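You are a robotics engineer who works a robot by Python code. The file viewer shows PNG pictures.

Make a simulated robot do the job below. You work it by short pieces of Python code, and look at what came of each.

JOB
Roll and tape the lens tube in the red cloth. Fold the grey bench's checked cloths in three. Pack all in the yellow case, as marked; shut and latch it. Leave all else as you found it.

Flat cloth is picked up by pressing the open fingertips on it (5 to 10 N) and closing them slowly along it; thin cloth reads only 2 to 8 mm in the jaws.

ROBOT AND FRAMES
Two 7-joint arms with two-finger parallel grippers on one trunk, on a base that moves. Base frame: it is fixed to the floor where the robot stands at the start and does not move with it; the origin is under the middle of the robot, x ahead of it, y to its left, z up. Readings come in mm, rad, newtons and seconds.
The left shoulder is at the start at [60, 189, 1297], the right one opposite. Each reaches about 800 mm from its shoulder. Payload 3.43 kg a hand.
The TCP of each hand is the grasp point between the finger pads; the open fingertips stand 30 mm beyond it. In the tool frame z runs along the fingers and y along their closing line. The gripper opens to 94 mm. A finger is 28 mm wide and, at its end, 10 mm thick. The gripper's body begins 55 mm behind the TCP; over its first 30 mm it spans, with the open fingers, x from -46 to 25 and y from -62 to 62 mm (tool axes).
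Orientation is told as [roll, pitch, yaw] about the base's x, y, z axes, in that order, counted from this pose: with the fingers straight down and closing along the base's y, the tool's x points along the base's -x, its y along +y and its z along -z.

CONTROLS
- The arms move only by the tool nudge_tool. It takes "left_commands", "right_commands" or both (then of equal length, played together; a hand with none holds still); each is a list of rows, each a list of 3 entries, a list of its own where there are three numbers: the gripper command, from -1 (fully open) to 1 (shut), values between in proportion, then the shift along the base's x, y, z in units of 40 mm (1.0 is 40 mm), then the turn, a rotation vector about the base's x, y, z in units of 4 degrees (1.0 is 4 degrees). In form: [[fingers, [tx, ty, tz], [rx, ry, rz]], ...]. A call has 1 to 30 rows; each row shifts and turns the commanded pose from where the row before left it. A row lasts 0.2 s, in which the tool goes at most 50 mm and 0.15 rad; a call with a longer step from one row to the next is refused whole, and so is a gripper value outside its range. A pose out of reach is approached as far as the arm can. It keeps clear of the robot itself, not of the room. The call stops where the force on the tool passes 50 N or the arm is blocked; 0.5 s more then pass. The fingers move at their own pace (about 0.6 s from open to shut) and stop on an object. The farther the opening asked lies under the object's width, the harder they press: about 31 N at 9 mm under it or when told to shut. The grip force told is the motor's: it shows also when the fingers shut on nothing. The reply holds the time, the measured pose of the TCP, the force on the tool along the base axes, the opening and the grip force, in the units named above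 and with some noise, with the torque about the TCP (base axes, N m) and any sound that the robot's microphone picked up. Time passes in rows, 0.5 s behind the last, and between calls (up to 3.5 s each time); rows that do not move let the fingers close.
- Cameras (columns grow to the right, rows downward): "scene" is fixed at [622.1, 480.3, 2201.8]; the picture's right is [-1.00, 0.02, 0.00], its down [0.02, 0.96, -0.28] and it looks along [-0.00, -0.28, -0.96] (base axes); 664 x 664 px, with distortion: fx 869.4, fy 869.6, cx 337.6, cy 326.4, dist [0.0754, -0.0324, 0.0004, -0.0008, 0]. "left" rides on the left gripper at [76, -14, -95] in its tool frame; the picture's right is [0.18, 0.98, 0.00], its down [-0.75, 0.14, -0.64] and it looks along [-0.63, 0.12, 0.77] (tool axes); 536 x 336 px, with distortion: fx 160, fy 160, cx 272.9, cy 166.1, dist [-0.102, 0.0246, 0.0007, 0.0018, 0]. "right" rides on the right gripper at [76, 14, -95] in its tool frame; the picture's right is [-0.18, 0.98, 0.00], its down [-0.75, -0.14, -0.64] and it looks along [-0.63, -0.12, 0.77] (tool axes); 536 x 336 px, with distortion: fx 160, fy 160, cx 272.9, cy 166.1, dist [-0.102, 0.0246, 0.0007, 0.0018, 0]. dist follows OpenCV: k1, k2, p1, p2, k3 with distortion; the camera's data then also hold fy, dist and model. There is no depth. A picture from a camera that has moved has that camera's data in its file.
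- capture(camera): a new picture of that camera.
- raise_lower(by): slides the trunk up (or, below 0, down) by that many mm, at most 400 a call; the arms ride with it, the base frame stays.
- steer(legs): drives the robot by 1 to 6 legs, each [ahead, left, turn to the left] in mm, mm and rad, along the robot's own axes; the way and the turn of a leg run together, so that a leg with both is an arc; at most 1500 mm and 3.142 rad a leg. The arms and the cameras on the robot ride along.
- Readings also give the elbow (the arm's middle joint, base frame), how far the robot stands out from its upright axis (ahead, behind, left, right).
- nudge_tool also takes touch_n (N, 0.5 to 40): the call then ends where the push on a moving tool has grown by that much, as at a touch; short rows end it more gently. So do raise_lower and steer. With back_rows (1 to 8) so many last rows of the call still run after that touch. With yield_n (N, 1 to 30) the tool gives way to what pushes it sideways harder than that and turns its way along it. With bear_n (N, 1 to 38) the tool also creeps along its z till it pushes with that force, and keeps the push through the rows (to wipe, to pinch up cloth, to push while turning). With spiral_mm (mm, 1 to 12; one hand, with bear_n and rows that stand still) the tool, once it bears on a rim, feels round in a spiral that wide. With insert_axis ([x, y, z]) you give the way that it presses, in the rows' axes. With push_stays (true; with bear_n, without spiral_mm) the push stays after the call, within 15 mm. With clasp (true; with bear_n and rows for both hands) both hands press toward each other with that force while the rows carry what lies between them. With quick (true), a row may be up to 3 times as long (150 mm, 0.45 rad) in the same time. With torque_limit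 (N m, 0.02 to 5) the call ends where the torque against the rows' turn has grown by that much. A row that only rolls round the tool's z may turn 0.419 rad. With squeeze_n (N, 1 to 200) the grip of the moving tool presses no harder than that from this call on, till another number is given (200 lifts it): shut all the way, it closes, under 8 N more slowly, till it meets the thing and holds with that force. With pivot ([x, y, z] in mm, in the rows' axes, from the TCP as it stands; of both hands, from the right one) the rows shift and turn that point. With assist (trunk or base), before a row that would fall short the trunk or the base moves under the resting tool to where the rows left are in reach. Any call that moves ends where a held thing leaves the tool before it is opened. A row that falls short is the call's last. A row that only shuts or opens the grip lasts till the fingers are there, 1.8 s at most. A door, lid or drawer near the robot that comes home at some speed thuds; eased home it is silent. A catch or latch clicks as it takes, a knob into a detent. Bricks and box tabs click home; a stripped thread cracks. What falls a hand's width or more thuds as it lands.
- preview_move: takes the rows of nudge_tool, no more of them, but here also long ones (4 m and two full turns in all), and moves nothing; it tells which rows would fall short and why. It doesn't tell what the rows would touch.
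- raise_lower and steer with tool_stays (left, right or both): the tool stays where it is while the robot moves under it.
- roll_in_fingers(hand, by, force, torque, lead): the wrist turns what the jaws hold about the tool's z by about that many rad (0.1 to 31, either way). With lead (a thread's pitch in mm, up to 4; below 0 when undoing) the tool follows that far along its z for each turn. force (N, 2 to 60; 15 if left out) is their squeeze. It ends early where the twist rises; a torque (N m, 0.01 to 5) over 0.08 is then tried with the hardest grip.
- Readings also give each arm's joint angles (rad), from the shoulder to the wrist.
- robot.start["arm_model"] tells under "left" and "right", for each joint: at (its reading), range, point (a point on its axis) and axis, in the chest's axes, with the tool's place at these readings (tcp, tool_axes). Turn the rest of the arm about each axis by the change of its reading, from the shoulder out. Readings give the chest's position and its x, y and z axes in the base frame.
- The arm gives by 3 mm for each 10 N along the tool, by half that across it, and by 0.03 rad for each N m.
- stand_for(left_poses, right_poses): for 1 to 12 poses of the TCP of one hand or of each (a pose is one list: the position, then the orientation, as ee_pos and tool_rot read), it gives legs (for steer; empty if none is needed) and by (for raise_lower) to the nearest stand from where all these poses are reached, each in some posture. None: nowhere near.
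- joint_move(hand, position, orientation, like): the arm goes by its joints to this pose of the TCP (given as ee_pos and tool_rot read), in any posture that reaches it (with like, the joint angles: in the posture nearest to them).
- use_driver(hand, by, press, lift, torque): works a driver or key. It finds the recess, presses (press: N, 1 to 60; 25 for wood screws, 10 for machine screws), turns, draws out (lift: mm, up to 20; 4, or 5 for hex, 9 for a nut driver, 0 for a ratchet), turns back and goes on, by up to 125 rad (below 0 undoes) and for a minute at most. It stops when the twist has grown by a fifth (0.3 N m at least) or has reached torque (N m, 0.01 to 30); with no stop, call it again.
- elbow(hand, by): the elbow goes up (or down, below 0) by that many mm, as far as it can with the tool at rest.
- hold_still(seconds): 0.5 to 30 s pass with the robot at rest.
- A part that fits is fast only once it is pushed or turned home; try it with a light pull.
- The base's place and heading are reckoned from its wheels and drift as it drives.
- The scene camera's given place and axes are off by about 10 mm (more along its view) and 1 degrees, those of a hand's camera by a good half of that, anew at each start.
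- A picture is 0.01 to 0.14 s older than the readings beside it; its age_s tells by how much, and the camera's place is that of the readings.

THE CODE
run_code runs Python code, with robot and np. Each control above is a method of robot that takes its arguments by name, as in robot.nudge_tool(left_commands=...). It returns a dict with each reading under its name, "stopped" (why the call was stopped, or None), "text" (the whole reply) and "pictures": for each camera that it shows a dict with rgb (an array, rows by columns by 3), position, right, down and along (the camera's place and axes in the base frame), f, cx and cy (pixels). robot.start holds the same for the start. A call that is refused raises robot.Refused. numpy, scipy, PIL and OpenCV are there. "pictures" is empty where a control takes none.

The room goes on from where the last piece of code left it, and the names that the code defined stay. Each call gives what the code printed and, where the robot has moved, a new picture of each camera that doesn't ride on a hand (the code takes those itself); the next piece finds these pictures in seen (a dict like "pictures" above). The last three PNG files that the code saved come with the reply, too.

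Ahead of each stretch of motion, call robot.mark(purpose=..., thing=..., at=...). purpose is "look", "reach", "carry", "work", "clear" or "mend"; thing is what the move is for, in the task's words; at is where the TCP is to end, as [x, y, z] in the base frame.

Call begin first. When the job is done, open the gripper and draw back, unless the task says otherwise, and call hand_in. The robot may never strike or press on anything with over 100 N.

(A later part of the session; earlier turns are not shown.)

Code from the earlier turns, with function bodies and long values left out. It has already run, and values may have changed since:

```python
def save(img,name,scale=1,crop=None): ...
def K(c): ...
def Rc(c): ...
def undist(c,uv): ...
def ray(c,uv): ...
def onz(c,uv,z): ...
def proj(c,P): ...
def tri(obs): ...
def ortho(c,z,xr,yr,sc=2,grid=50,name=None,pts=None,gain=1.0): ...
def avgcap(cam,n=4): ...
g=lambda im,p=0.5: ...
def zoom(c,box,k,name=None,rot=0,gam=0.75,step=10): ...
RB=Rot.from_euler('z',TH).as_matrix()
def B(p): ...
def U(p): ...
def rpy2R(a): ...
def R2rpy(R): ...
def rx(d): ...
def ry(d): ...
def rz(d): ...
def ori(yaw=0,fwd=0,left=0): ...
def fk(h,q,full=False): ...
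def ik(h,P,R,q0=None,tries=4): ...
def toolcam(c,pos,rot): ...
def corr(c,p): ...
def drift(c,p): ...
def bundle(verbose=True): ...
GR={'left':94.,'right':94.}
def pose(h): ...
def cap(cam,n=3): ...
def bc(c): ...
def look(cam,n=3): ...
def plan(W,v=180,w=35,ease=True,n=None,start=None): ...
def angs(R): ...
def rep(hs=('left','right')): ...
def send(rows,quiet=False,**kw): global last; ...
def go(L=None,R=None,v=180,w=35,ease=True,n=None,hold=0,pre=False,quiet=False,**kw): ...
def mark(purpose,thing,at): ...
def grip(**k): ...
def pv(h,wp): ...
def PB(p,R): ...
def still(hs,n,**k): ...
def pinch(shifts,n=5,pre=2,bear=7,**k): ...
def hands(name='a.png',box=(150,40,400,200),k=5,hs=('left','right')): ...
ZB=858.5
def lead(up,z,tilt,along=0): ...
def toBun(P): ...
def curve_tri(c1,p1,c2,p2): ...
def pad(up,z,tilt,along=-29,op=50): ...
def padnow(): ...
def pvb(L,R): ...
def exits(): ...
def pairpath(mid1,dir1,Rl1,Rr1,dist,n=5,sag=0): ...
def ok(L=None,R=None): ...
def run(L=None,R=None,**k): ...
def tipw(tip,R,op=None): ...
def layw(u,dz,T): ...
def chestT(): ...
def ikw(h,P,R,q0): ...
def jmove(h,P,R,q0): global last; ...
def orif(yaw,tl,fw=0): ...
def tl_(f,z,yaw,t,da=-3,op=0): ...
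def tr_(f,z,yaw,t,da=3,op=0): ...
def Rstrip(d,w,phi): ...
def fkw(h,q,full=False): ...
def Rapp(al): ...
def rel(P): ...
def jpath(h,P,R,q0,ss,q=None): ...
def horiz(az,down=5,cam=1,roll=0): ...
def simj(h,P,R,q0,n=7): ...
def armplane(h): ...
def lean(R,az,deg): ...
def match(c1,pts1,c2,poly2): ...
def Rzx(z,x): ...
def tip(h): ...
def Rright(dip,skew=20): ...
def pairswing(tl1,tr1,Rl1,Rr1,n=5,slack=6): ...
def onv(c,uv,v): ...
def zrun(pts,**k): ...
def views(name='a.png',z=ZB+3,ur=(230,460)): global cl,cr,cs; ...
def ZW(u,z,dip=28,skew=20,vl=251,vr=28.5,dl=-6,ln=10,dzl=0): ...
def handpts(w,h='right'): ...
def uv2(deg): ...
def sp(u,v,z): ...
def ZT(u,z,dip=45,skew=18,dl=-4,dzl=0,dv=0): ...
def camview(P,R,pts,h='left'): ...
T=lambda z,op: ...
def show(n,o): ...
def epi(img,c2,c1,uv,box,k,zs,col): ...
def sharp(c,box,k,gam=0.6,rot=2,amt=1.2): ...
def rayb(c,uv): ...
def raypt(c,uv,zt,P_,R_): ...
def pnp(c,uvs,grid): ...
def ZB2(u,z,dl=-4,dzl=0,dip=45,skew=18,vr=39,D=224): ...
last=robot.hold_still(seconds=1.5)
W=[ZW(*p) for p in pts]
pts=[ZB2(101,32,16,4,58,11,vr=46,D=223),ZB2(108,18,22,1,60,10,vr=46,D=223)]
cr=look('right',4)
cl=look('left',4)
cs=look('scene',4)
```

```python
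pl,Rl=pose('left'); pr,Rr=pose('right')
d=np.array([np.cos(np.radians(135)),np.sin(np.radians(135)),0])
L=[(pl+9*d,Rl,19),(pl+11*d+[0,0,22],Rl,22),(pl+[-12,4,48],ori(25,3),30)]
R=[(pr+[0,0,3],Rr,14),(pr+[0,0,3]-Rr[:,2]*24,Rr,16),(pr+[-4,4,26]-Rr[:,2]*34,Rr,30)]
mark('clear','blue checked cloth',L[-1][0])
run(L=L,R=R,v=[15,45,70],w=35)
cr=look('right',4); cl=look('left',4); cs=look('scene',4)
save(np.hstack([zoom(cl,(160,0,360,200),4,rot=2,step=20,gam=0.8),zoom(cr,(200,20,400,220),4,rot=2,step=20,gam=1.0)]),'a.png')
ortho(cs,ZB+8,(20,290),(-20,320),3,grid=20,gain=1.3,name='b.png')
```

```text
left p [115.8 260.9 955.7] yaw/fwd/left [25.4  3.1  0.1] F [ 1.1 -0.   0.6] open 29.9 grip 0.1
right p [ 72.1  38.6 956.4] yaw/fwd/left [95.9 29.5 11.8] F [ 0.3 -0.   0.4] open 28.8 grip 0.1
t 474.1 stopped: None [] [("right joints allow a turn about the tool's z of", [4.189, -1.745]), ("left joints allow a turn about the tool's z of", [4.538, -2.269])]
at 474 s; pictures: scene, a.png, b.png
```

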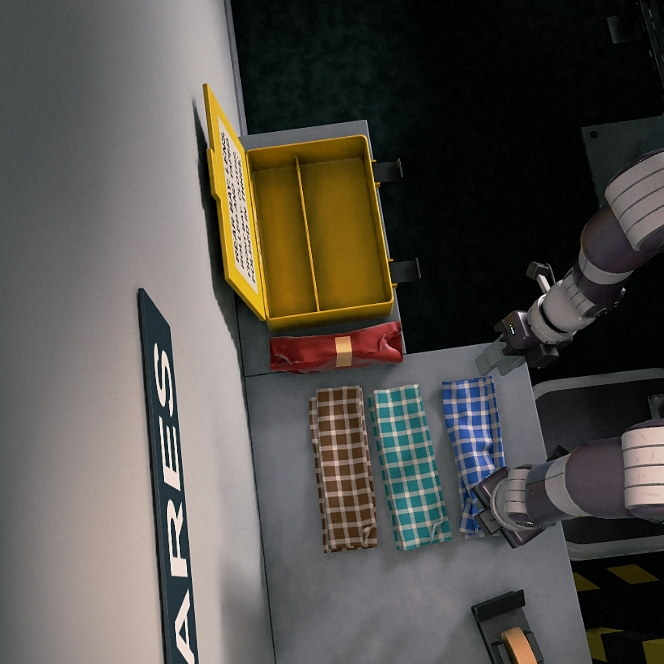

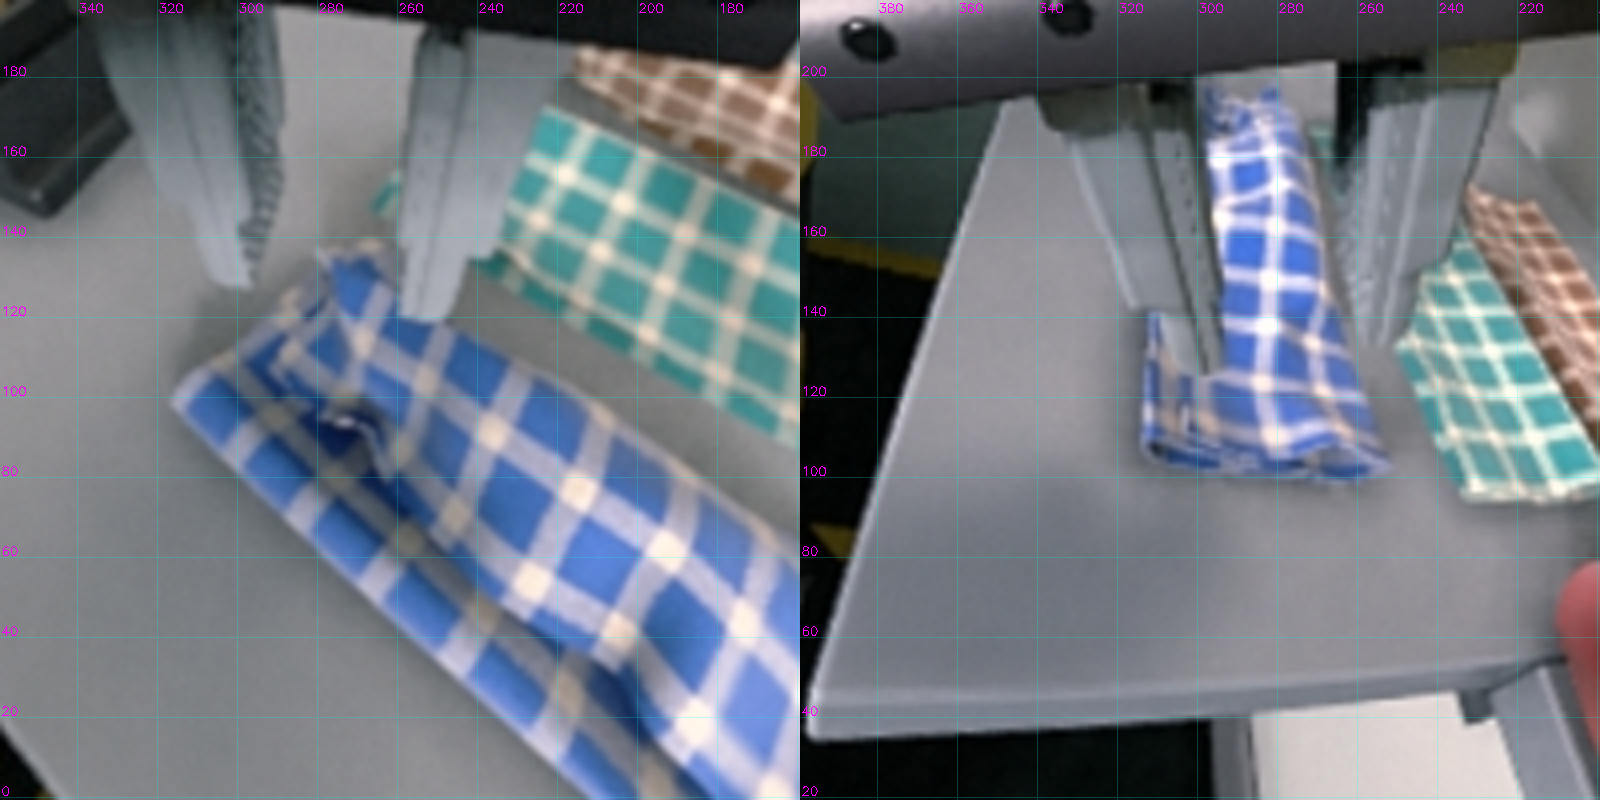

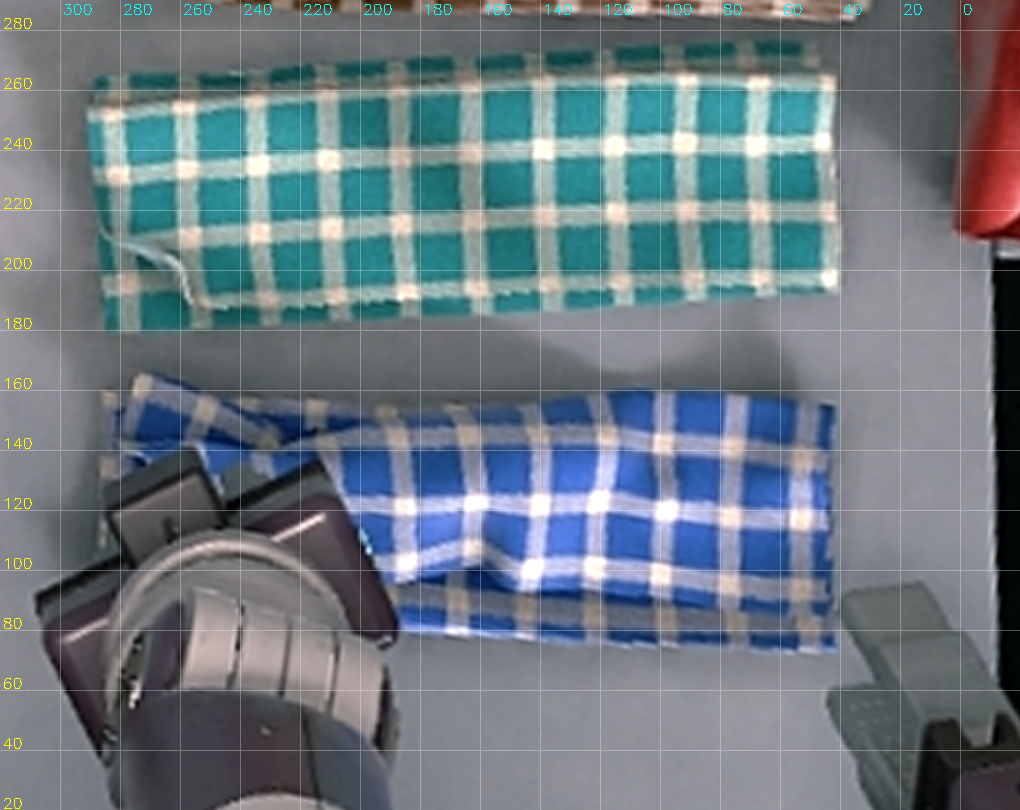

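```python
ortho(cl,ZB+8,(50,200),(130,320),5,grid=20,gain=1.2,name='a.png')
q=np.array(last['right_joint angles']); print(q)
Pr=np.array([92,80,960.]); 
for seed in ([0.1,0.8,0.2,1.5,-0.3,0.3,-1.2],[0.1,0.9,0.5,1.4,-0.8,0.4,-0.8],[-0.2,0.72,1.0,1.3,-1.2,0.5,-0.3]):
    simj('right',Pr,ori(90,5),np.array(seed),n=5)
print(armplane('right'),armplane('left'))
```

```text
[-0.255  0.466  1.246  1.56  -0.086 -0.684 -1.293]
ik 0.0 [-0.4   0.73  0.7   1.54 -0.37  0.09 -0.81]
0.0 tip [ 85.  44. 932.] cam [  18.  -54. 1020.] lowbody [ -8.   4. 969.] wrist [-3.100e+01  1.000e+00  1.132e+03] elb [ -30.    2. 1405.]
0.25 tip [ 88.  62. 925.] cam [  33.  -36. 1020.] lowbody [  0.  22. 974.] wrist [-1.000e+00  1.900e+01  1.138e+03] elb [ -20.   13. 1410.]
0.5 tip [ 89.  74. 922.] cam [  46.  -20. 1026.] lowbody [  8.  36. 983.] wrist [  26.   37. 1146.] elb [ -11.   25. 1416.]
0.75 tip [ 91.  80. 924.] cam [  58.   -7. 1037.] lowbody [ 16.  47. 995.] wrist [  52.   58. 1155.] elb [  -4.   37. 1421.]
1.0 tip [ 95.  80. 930.] cam [  70.    4. 1053.] lowbody [  25.  126. 1009.] wrist [  74.   80. 1164.] elb [1.000e+00 5.000e+01 1.425e+03]
ik 0.0 [-0.4   0.8   0.57  1.64 -0.56  0.06 -0.62]
0.0 tip [ 85.  44. 932.] cam [  18.  -54. 1020.] lowbody [ -8.   4. 969.] wrist [-3.100e+01  1.000e+00  1.132e+03] elb [ -30.    2. 1405.]
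0.25 tip [ 86.  67. 926.] cam [  33.  -33. 1020.] lowbody [ -1.  26. 975.] wrist [  -0.   19. 1139.] elb [ -17.   14. 1411.]
0.5 tip [ 85.  81. 923.] cam [  45.  -17. 1025.] lowbody [  6.  41. 984.] wrist [  28.   38. 1147.] elb [  -6.   27. 1417.]
0.75 tip [ 87.  85. 925.] cam [  57.   -5. 1037.] lowbody [ 14.  50. 996.] wrist [  52.   58. 1155.] elb [   3.   40. 1423.]
1.0 tip [ 95.  80. 930.] cam [  70.    4. 1053.] lowbody [  25.  126. 1009.] wrist [  74.   80. 1164.] elb [   9.   53. 1428.]
ik 0.0 [-0.4   0.87  0.45  1.72 -0.87  0.04 -0.31]
0.0 tip [ 85.  44. 932.] cam [  18.  -54. 1020.] lowbody [ -8.   4. 969.] wrist [-3.100e+01  1.000e+00  1.132e+03] elb [ -30.    2. 1405.]
0.25 tip [ 82.  75. 927.] cam [  32.  -28. 1018.] lowbody [ -3.  31. 976.] wrist [1.00e+00 1.90e+01 1.14e+03] elb [ -14.   15. 1412.]
0.5 tip [ 78.  90. 924.] cam [  42.  -11. 1024.] lowbody [  1.  47. 986.] wrist [  29.   38. 1148.] elb [-1.000e+00  2.800e+01  1.419e+03]
0.75 tip [ 81.  90. 925.] cam [  54.   -2. 1036.] lowbody [ 10.  54. 998.] wrist [  53.   59. 1156.] elb [   9.   42. 1425.]
1.0 tip [ 95.  80. 930.] cam [  70.    4. 1053.] lowbody [  25.  126. 1009.] wrist [  74.   80. 1164.] elb [  15.   55. 1429.]
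(array([-246.96664193,  -52.40026181, 1319.40124008]), np.float64(13.9963474849979)) (array([-242.74632555,  325.17431608, 1319.60120788]), np.float64(-10.657550208580956))
at 474 s; pictures: a.png
```

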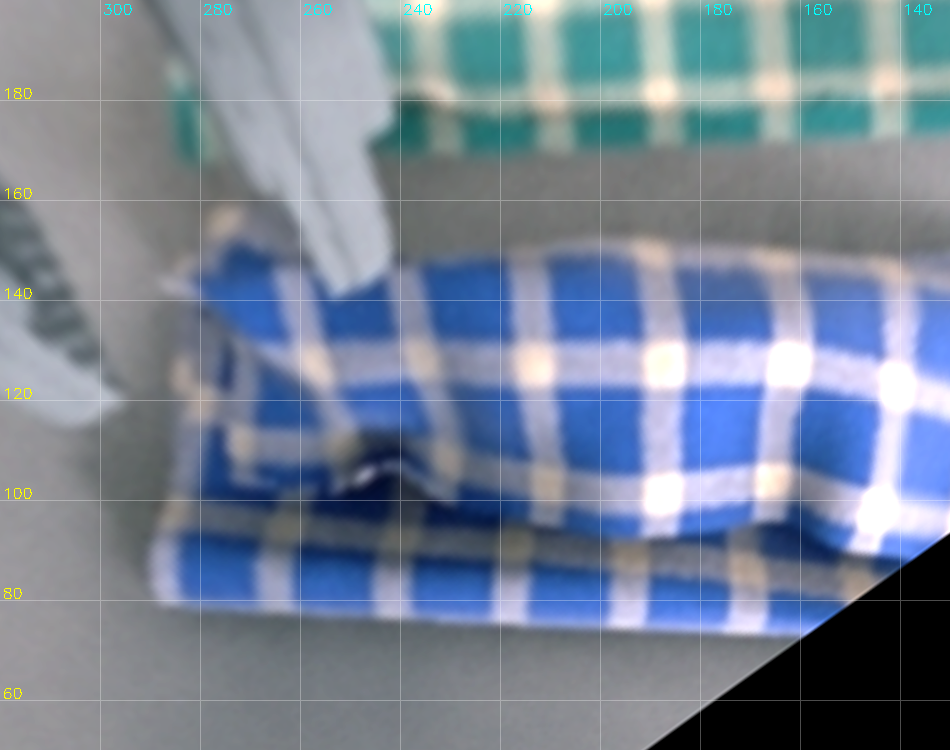

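```python
RLp=lean(ori(-90),-12,5); RRp=lean(ori(90),20,5)
pl,Rl=pose('left'); pr,Rr=pose('right')
L=[((106,256,952),lean(ori(-32),-12,4),40),(tipw((98,252,ZB+42),RLp,47))]
R=[((82,62,955),lean(ori(93),21,17),38),(tipw((95,84,ZB+42),RRp,45))]
mark('reach','blue checked cloth',R[-1][0])
run(L=L,R=R,w=45)
print(last['left_joint angles'],last['right_joint angles'])
cr=look('right',4); cl=look('left',4)
save(np.hstack([zoom(cl,(180,20,380,220),4,rot=2,step=20,gam=0.8),zoom(cr,(180,20,380,220),4,rot=2,step=20,gam=0.9)]),'a.png')
ortho(cl,ZB+8,(50,200),(150,320),5,grid=10,gain=1.2,name='b.png')
ortho(cr,ZB+8,(50,200),(20,190),5,grid=10,gain=1.0,name='c.png')
```

```text
left p [ 96.2 253.2 930.1] yaw/fwd/left [-90.4   4.6  -0.6] F [ 1.1 -0.1  0.3] open 44.8 grip 0.1
right p [ 92.3  82.8 930.9] yaw/fwd/left [90.4  5.   1.6] F [ 0.3  0.4 -0.2] open 44.8 grip 0.1
t 477.8 stopped: None [] [("right joints allow a turn about the tool's z of", [6.283, -1.745]), ("left joints allow a turn about the tool's z of", [4.363, -6.283])]
[-0.206, 0.775, 0.785, 1.492, -0.78, 0.009, -0.579] [-0.394, 0.967, 0.435, 1.677, 0.23, -0.031, -1.426]
at 478 s; pictures: scene, a.png, b.png, c.png
```

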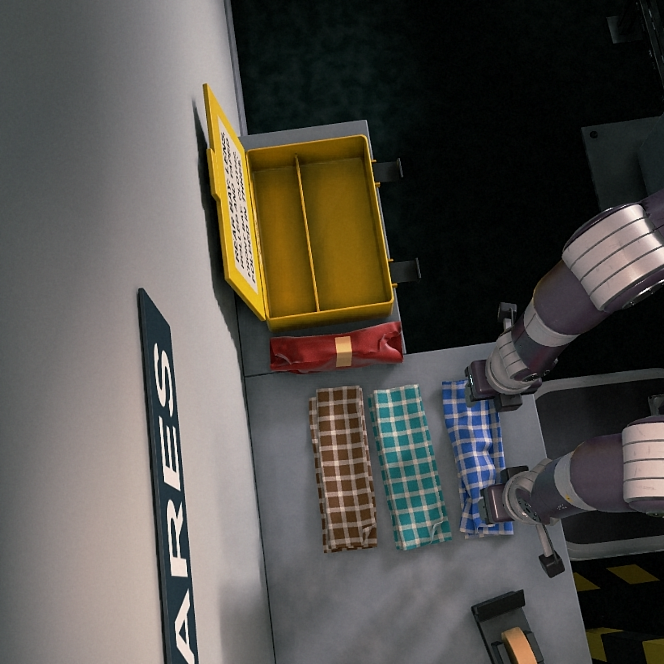

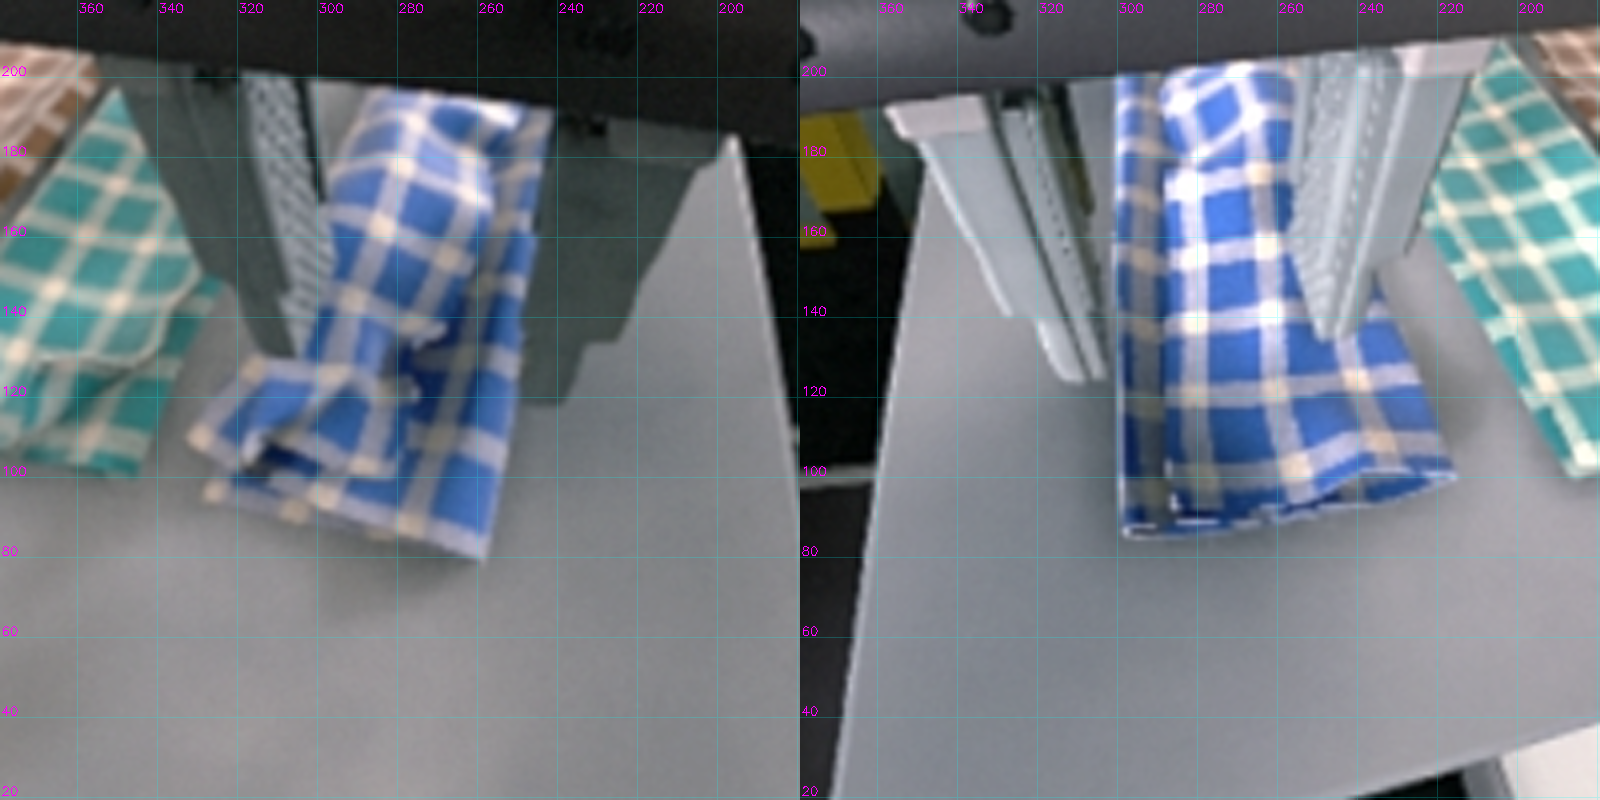

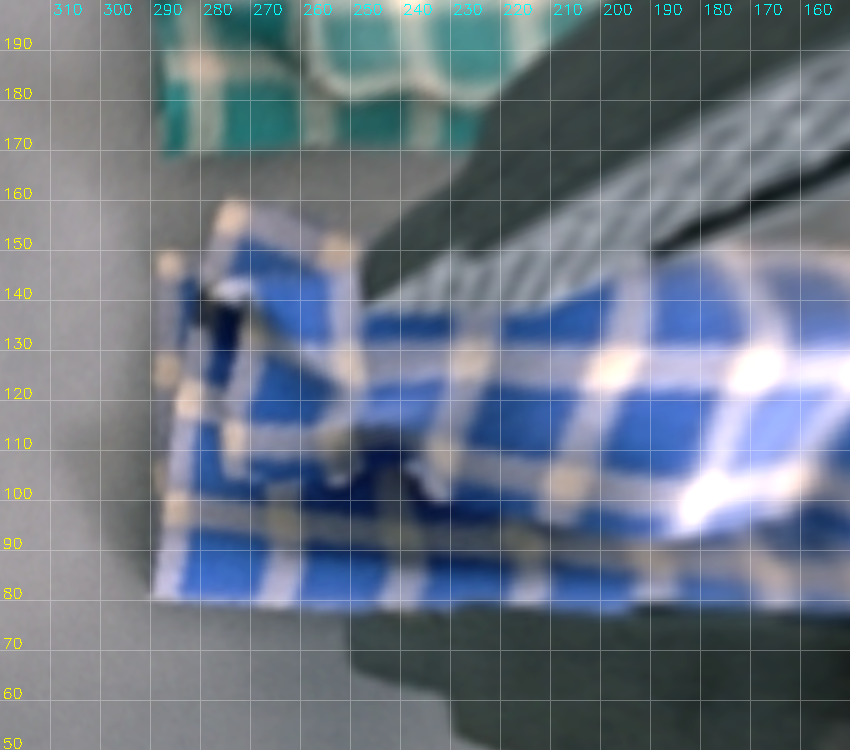

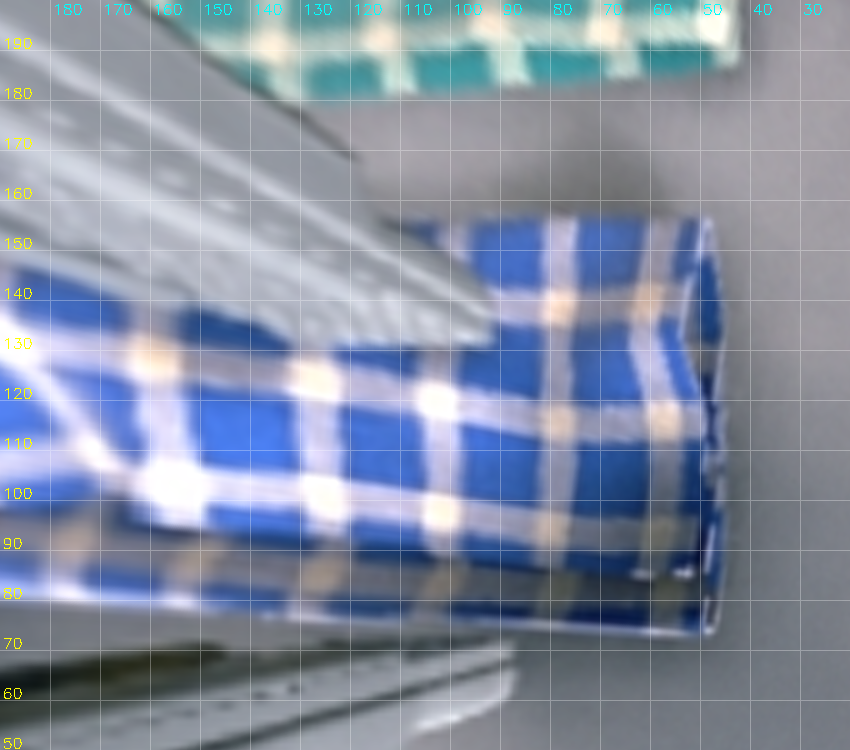

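```python
L=[tipw((98,254,ZB+8),RLp,GR['left'])]; R=[tipw((91,82,ZB+7),RRp,40)]
mark('reach','blue checked cloth',R[-1][0])
run(L=L,R=R,v=45,quiet=True)
still(['left','right'],4,bear_n=7)
print(tip('left')-[0,0,ZB],tip('right')-[0,0,ZB],last['left_joint angles'],last['right_joint angles'])
cr=look('right',2); cl=look('left',2)
save(np.hstack([zoom(cl,(200,60,360,200),5,rot=2,step=20,gam=0.8),zoom(cr,(200,60,360,200),5,rot=2,step=20,gam=0.9)]),'a.png')
```

```text
left p [ 95.2 254.  891.1] yaw/fwd/left [-89.8   4.9  -1.2] F [-0.9 -0.4  5.6] open 48.1 grip 0.2
right p [ 89.   82.1 892.2] yaw/fwd/left [90.   4.4  1.5] F [0.  0.3 7.2] open 41.8 grip 0.0
t 480.8 stopped: None [] [('left_mean force', [0.88, 0.2, 1.4]), ('right_mean force', [0.12, 0.11, 3.74]), ("left joints allow a turn about the tool's z of", [4.363, -4.363]), ("right joints allow a turn about the tool's z of", [6.283, -4.538])]
[ 97.7834611  253.38313593   2.71746195] [91.31596005 82.87856924  3.79900045] [-0.197, 0.853, 0.904, 1.299, -0.777, -0.003, -0.581] [-0.393, 1.047, 0.529, 1.515, 0.154, -0.033, -1.34]
at 481 s; pictures: scene, a.png
```

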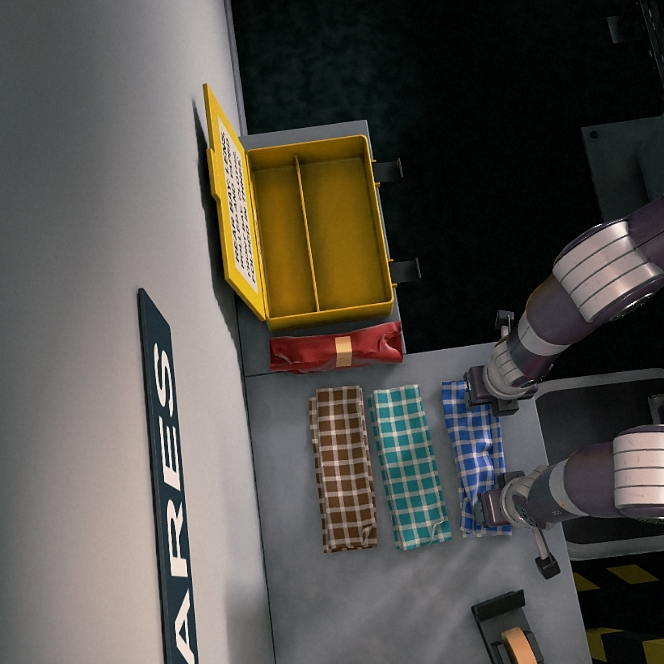

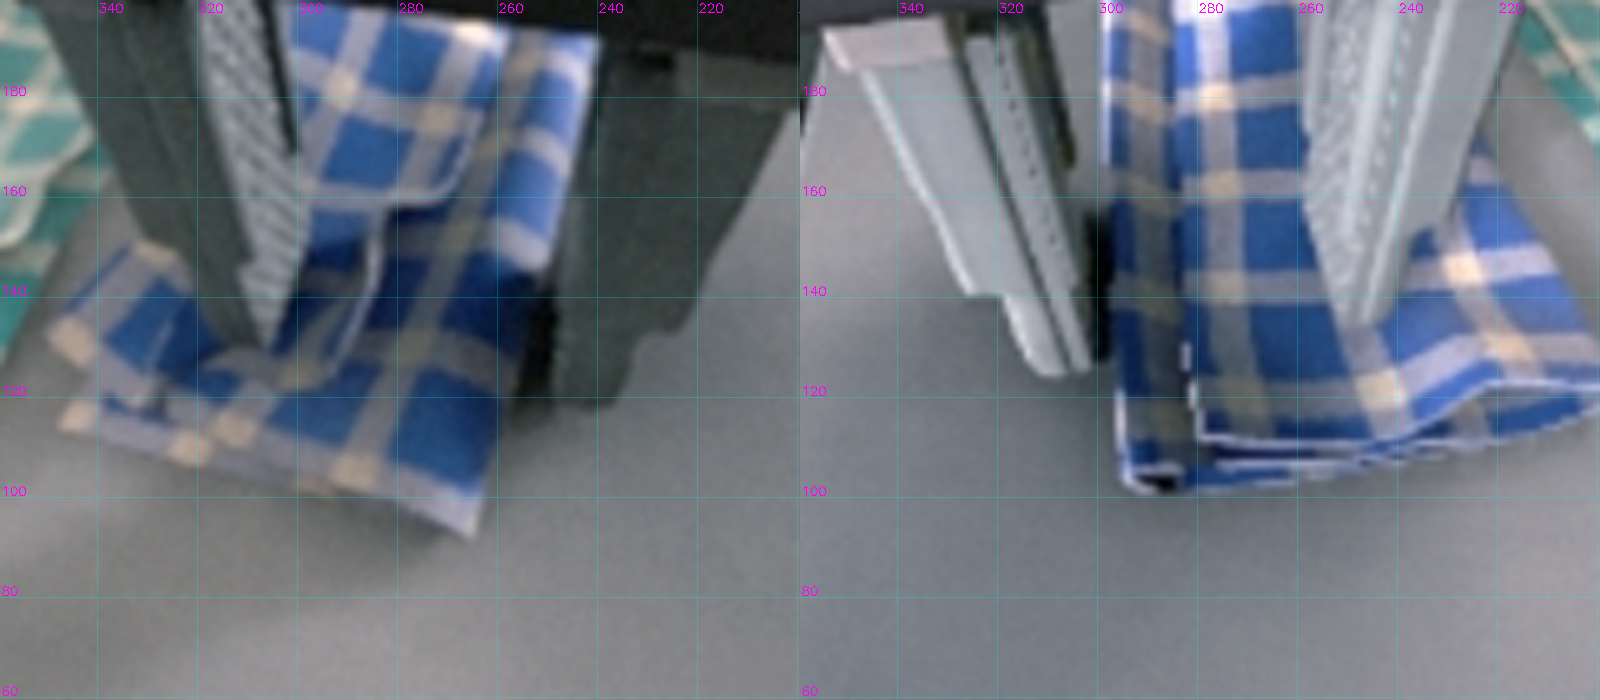

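```python
mark('reach','blue checked cloth',pose('right')[0]+[15,0,0])
pinch({'left':(16,0,0),'right':(15,0,0)},n=7,pre=1)
cr=look('right',2); cl=look('left',2)
save(np.hstack([zoom(cl,(200,60,360,200),5,rot=2,step=20,gam=0.8),zoom(cr,(200,60,360,200),5,rot=2,step=20,gam=0.9)]),'a.png')
print(tip('left')-[0,0,ZB],tip('right')-[0,0,ZB],last['left_joint angles'],last['right_joint angles'])
```

```text
left p [111.5 253.8 890.6] yaw/fwd/left [-89.8   5.2  -1.2] F [-0.3 -0.1  5.7] open 3.2 grip 24.7
right p [104.   82.  892.2] yaw/fwd/left [89.8  4.7  1.6] F [-0.5 -0.3  8.3] open 3.8 grip 28.2
t 483.0 stopped: None [] [("right joints allow a turn about the tool's z of", [6.283, -4.538]), ("left joints allow a turn about the tool's z of", [4.363, -4.363])]
[114.23178737 253.22466406   2.23071669] [106.46441132  82.85816207   3.81337523] [-0.188, 0.948, 0.738, 1.363, -0.784, -0.002, -0.585] [-0.377, 1.107, 0.426, 1.531, 0.183, -0.01, -1.384]
at 483 s; pictures: scene, a.png
```

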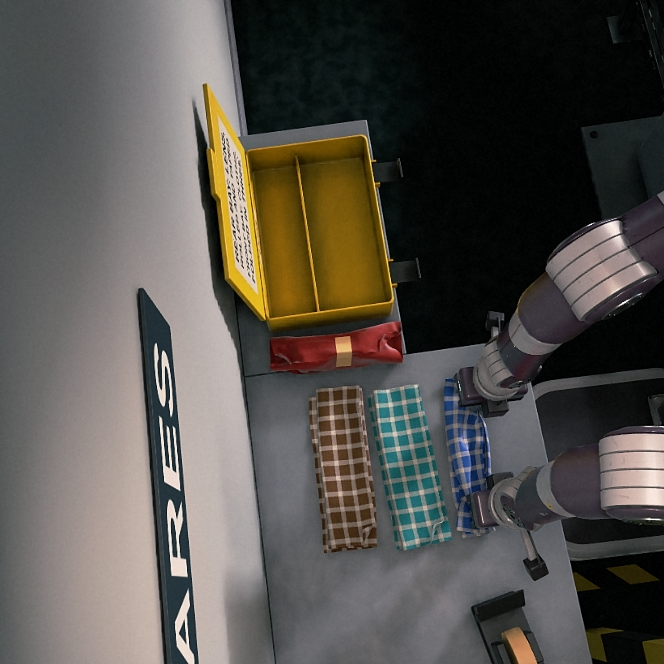

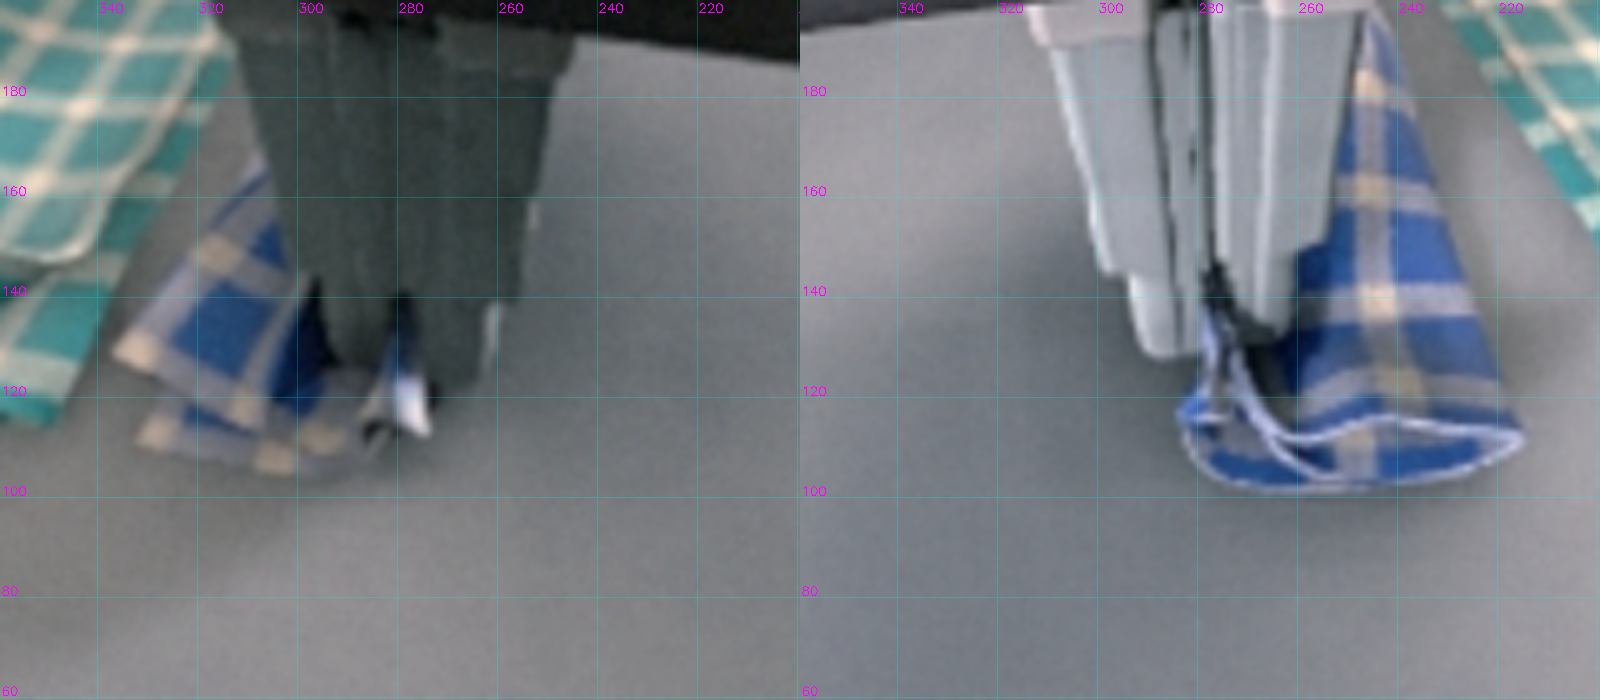

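```python
tl,tr=tip('left'),tip('right')
L=[tipw(tl+[8,0,30],RLp,0),tipw(tl+[30,0,150],RLp,0)]; R=[tipw(tr+[8,0,30],RRp,0),tipw(tr+[36,0,149],RRp,0)]
mark('carry','blue checked cloth',R[-1][0])
run(L=L,R=R,v=[45,110])
print(last['left_joint angles'],last['right_joint angles'])
cr=look('right',3); cl=look('left',3)
save(np.hstack([zoom(cl,(200,50,360,200),5,rot=2,step=20,gam=0.7),zoom(cr,(200,50,360,200),5,rot=2,step=20,gam=0.8)]),'a.png')
```

```text
left p [ 141.7  254.2 1038.7] yaw/fwd/left [-90.4   4.6  -1.2] F [1.3 0.1 0.7] open 3.2 grip 24.3
right p [ 140.    81.7 1038.9] yaw/fwd/left [89.9  4.6  1.7] F [ 0.5  0.3 -0.1] open 3.6 grip 28.2
t 487.5 stopped: None [] [("right joints allow a turn about the tool's z of", [4.189, -1.745]), ("left joints allow a turn about the tool's z of", [1.571, -4.363])]
[-0.171, 0.977, -0.178, 2.086, 0.03, 0.173, -1.422] [-0.344, 0.782, 0.246, 1.77, 0.005, 0.257, -1.239]
at 488 s; pictures: scene, a.png
```

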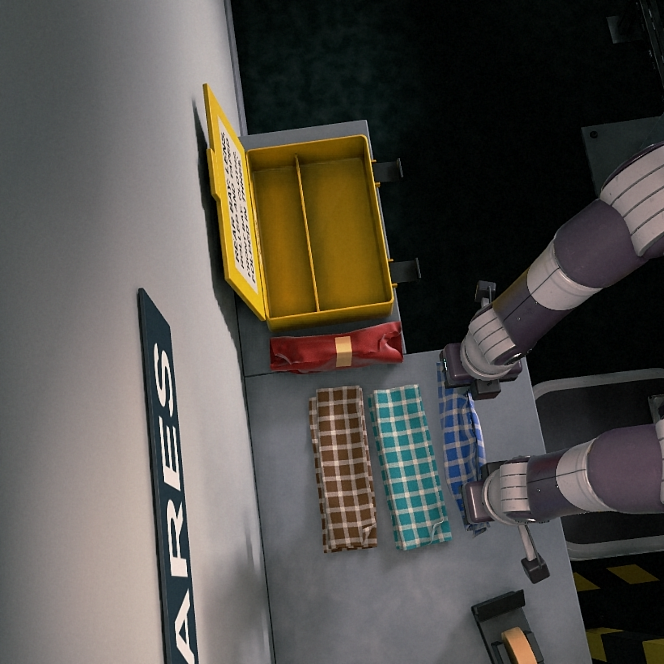

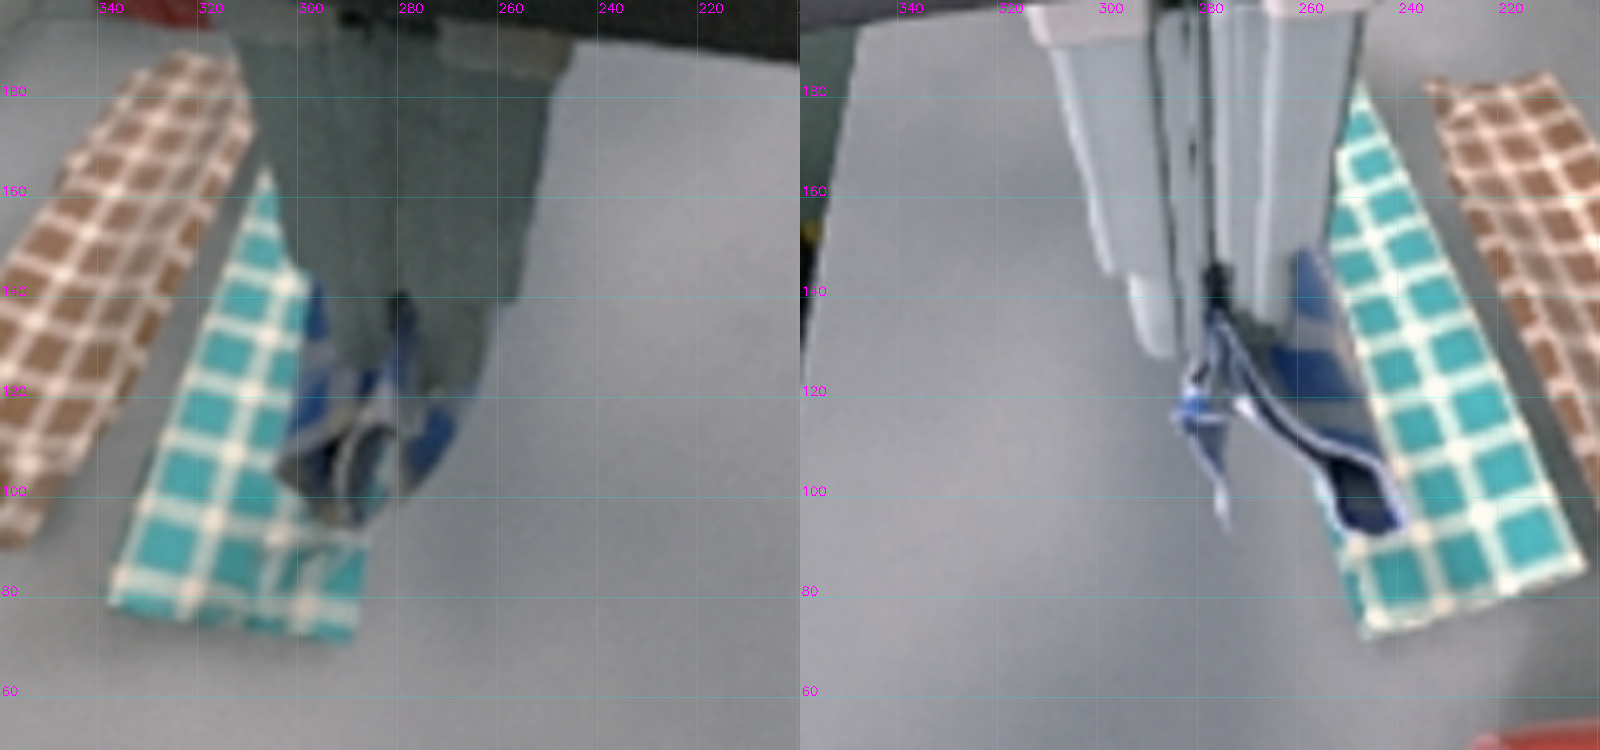

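```python
cs=look('scene',3)
save(zoom(cs,(480,300,664,664),3,step=20,gam=0.6),'a.png')
c=U(np.array(last['chest position'])); print(c, last['stands out'])
for z in (150,250,350): print(z,onz(cs,(534,400),z).round(),onz(cs,(570,560),z).round(),onz(cs,(600,374),z).round())
def P6(P,R): return B(np.array(P,float)).tolist()+R2rpy(RB@R).tolist()
Lp=[P6((305,-127,960),lean(ori(-90),-30,10)),P6((255,-127,895),lean(ori(-90),-30,8)),P6((300,245,891),lean(ori(-90),0,5))]
Rp=[P6((305,-299,960),lean(ori(90),-5,10)),P6((300,72,891),lean(ori(90),25,7)),P6((372,-228,905),lean(ori(90),0,15))]
print(robot.stand_for(left_poses=Lp,right_poses=Rp))
```

```text
[-302.43177362  137.83146341 1322.        ] [490.0, 250.0, 260.0, 270.0]
150 [-156.  -42.  150.] [-164.  333.  150.] [-326.  -85.  150.]
250 [-132.  -23.  250.] [-140.  333.  250.] [-294.  -64.  250.]
350 [-108.   -5.  350.] [-116.  334.  350.] [-262.  -44.  350.]
{'stopped': None, 'text': 'legs: [[300.0, -150.0, 0.0]]\nby: 0.0', 'legs': [[300.0, -150.0, 0.0]], 'by': 0.0, 'pictures': {}}
at 488 s; pictures: scene, a.png
```

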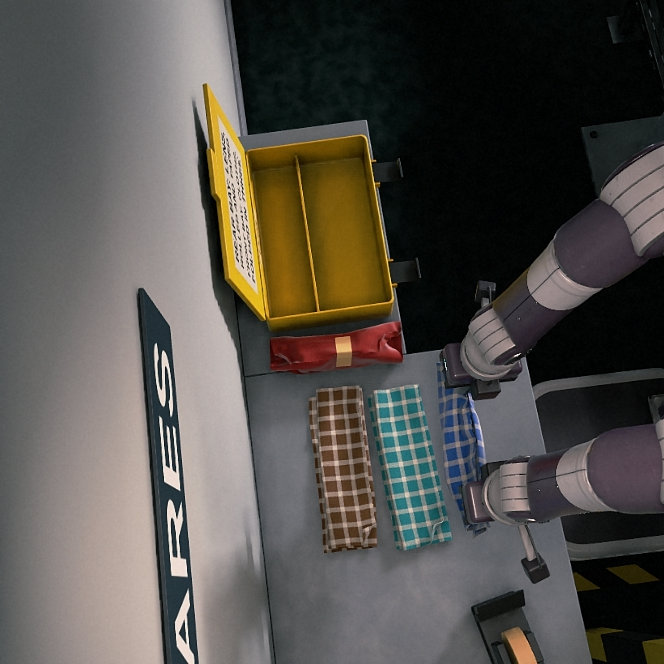

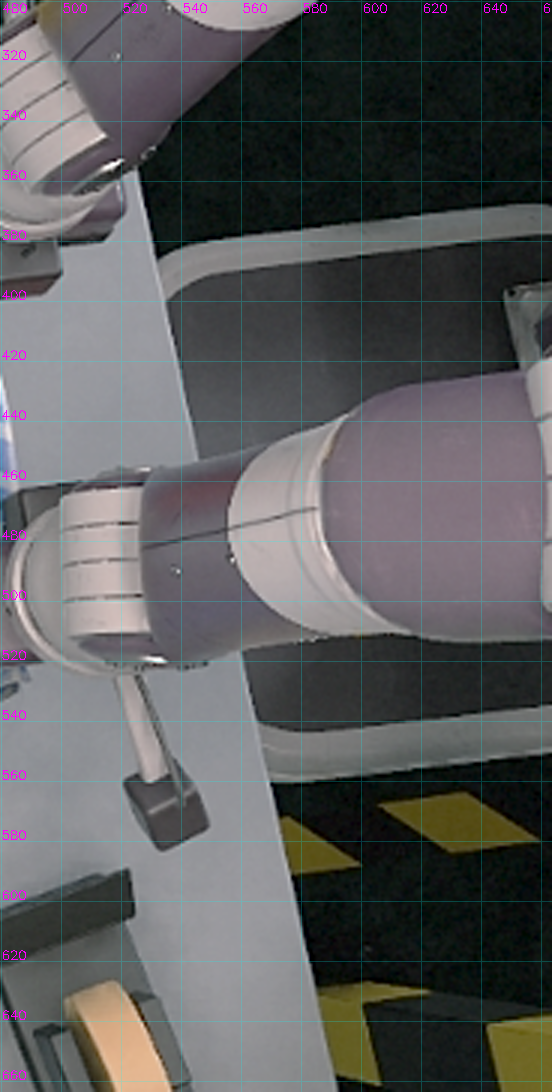

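```python
def shp(W,d): return [(np.array(w[0],float)-d,)+tuple(w[1:]) for w in W]
for cv in (-20,-35,-50):
    d=np.array([91,cv-138,0.])
    RLc=lean(ori(-90),-28,9); RRc=lean(ori(90),-5,9)
    L=[((280,-127,1060),RLc,0),((300,-127,965),RLc,0),((255,-127,897),RLc,0)]
    R=[((280,-299,1060),RRc,0),((300,-299,965),RRc,0),((255,-299,897),RRc,0)]
    print(cv,'lay',ok(shp(L,d),shp(R,d)))
    L=[((300,245,1000),lean(ori(-90),10,6),0),((300,245,891),lean(ori(-90),10,6),0)]
    R=[((300,72,1000),lean(ori(90),30,8),0),((300,72,891),lean(ori(90),30,8),0)]
    print(cv,'brown',ok(shp(L,d),shp(R,d)))
    R=[((330,-228,1030),lean(ori(90),0,15),0),((372,-228,905),lean(ori(90),0,15),0)]
    print(cv,'roll',ok(None,shp(R,d)))
```

```text
-20 lay True
-20 brown True
-20 roll True
-35 lay True
-35 brown True
-35 roll True
-50 lay True
-50 brown True
-50 roll True
at 488 s; pictures: scene
```

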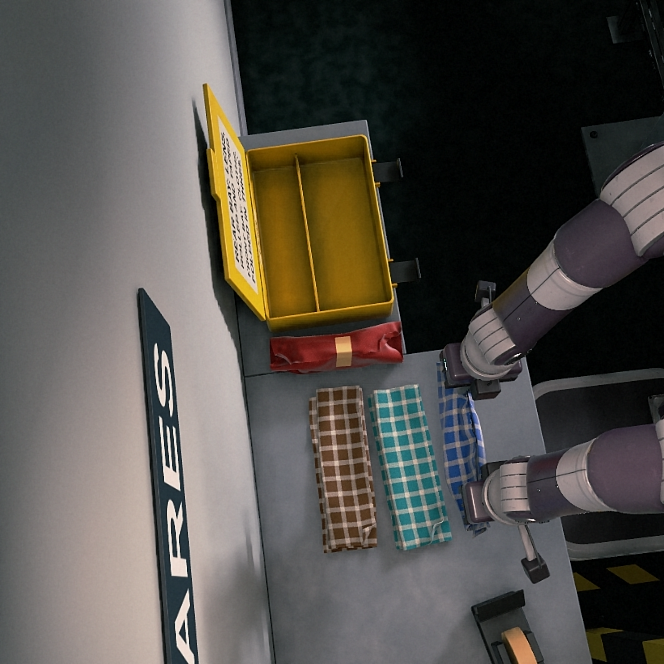

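```python
cs=look('scene',6)
ortho(cs,930,(150,470),(-400,10),2.6,grid=20,gain=1.5,name='a.png')
ortho(cs,902,(150,470),(-400,10),2.6,grid=20,gain=1.5,name='b.png')
```

```text
at 488 s; pictures: a.png, b.png
```

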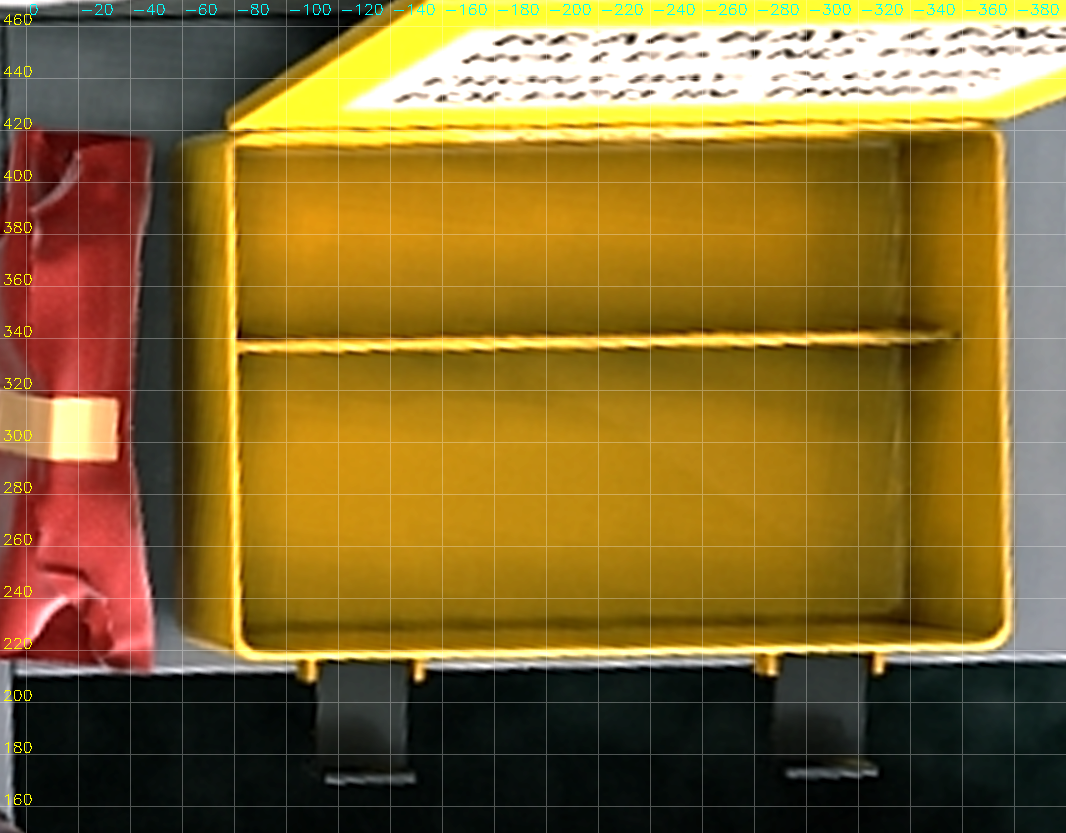

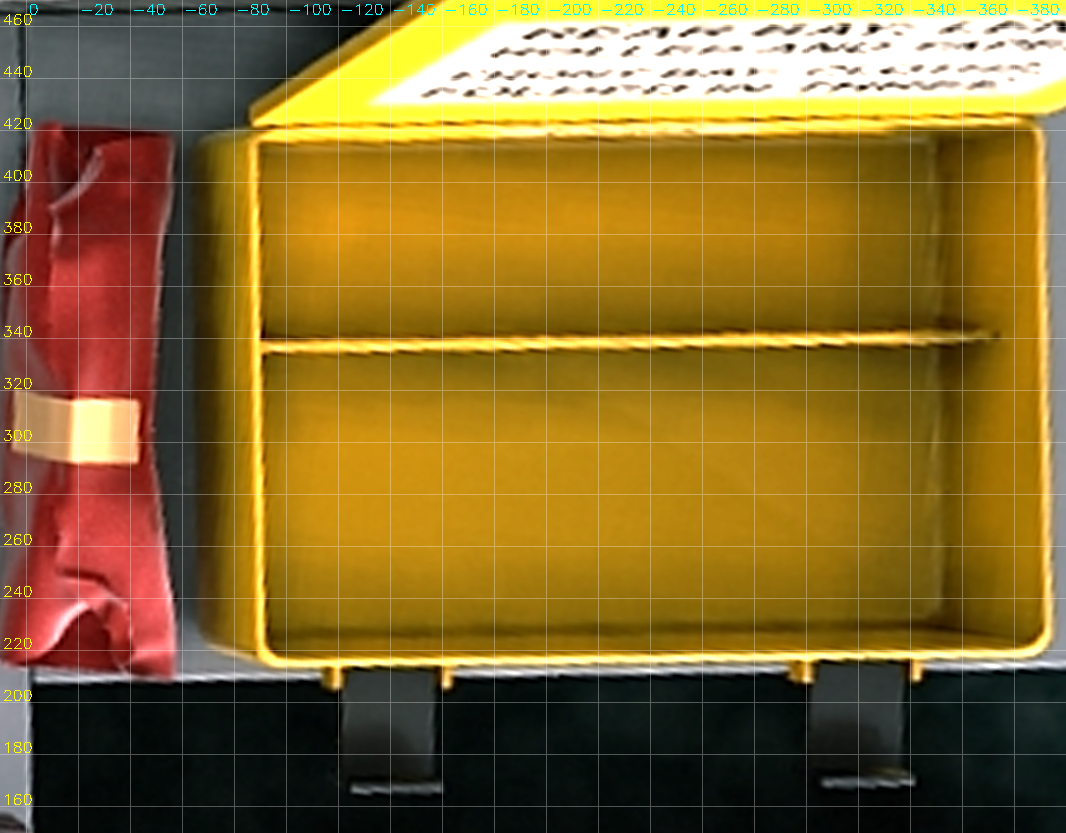

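```python
cr=look('right',3); cl=look('left',3)
for uv in [(274,93),(284,117),(242,93),(243,106)]: print('R',uv,(onv(cr,uv,47)-tip('right')).round())
for uv in [(289,94),(304,106),(269,115),(280,100)]: print('L',uv,(onv(cl,uv,286)-tip('left')).round())
RLc=lean(ori(-90),-28,8); RRc=lean(ori(90),-5,8)
d=np.array([91,-173,0.])
L=[tipw(np.array([296,-141,1030])-d,RLc,0)]; R=[tipw(np.array([298,-311,1030])-d,RRc,0)]
L=[tipw((172,150,1030),lean(ori(-90),-20,6),0)]+L; R=[tipw((172,-21,1030),lean(ori(90),8,6),0)]+R
print(ok(L,R))
```

```text
R (274, 93) [ -1. -36. -24.]
R (284, 117) [-11. -36.  28.]
R (242, 93) [ 34. -36. -43.]
R (243, 106) [ 23. -36.  -4.]
L (289, 94) [  9.  32. -21.]
L (304, 106) [17. 32.  2.]
L (269, 115) [-12.  32.  29.]
L (280, 100) [-1. 32. -1.]
True
at 488 s; pictures: scene
```

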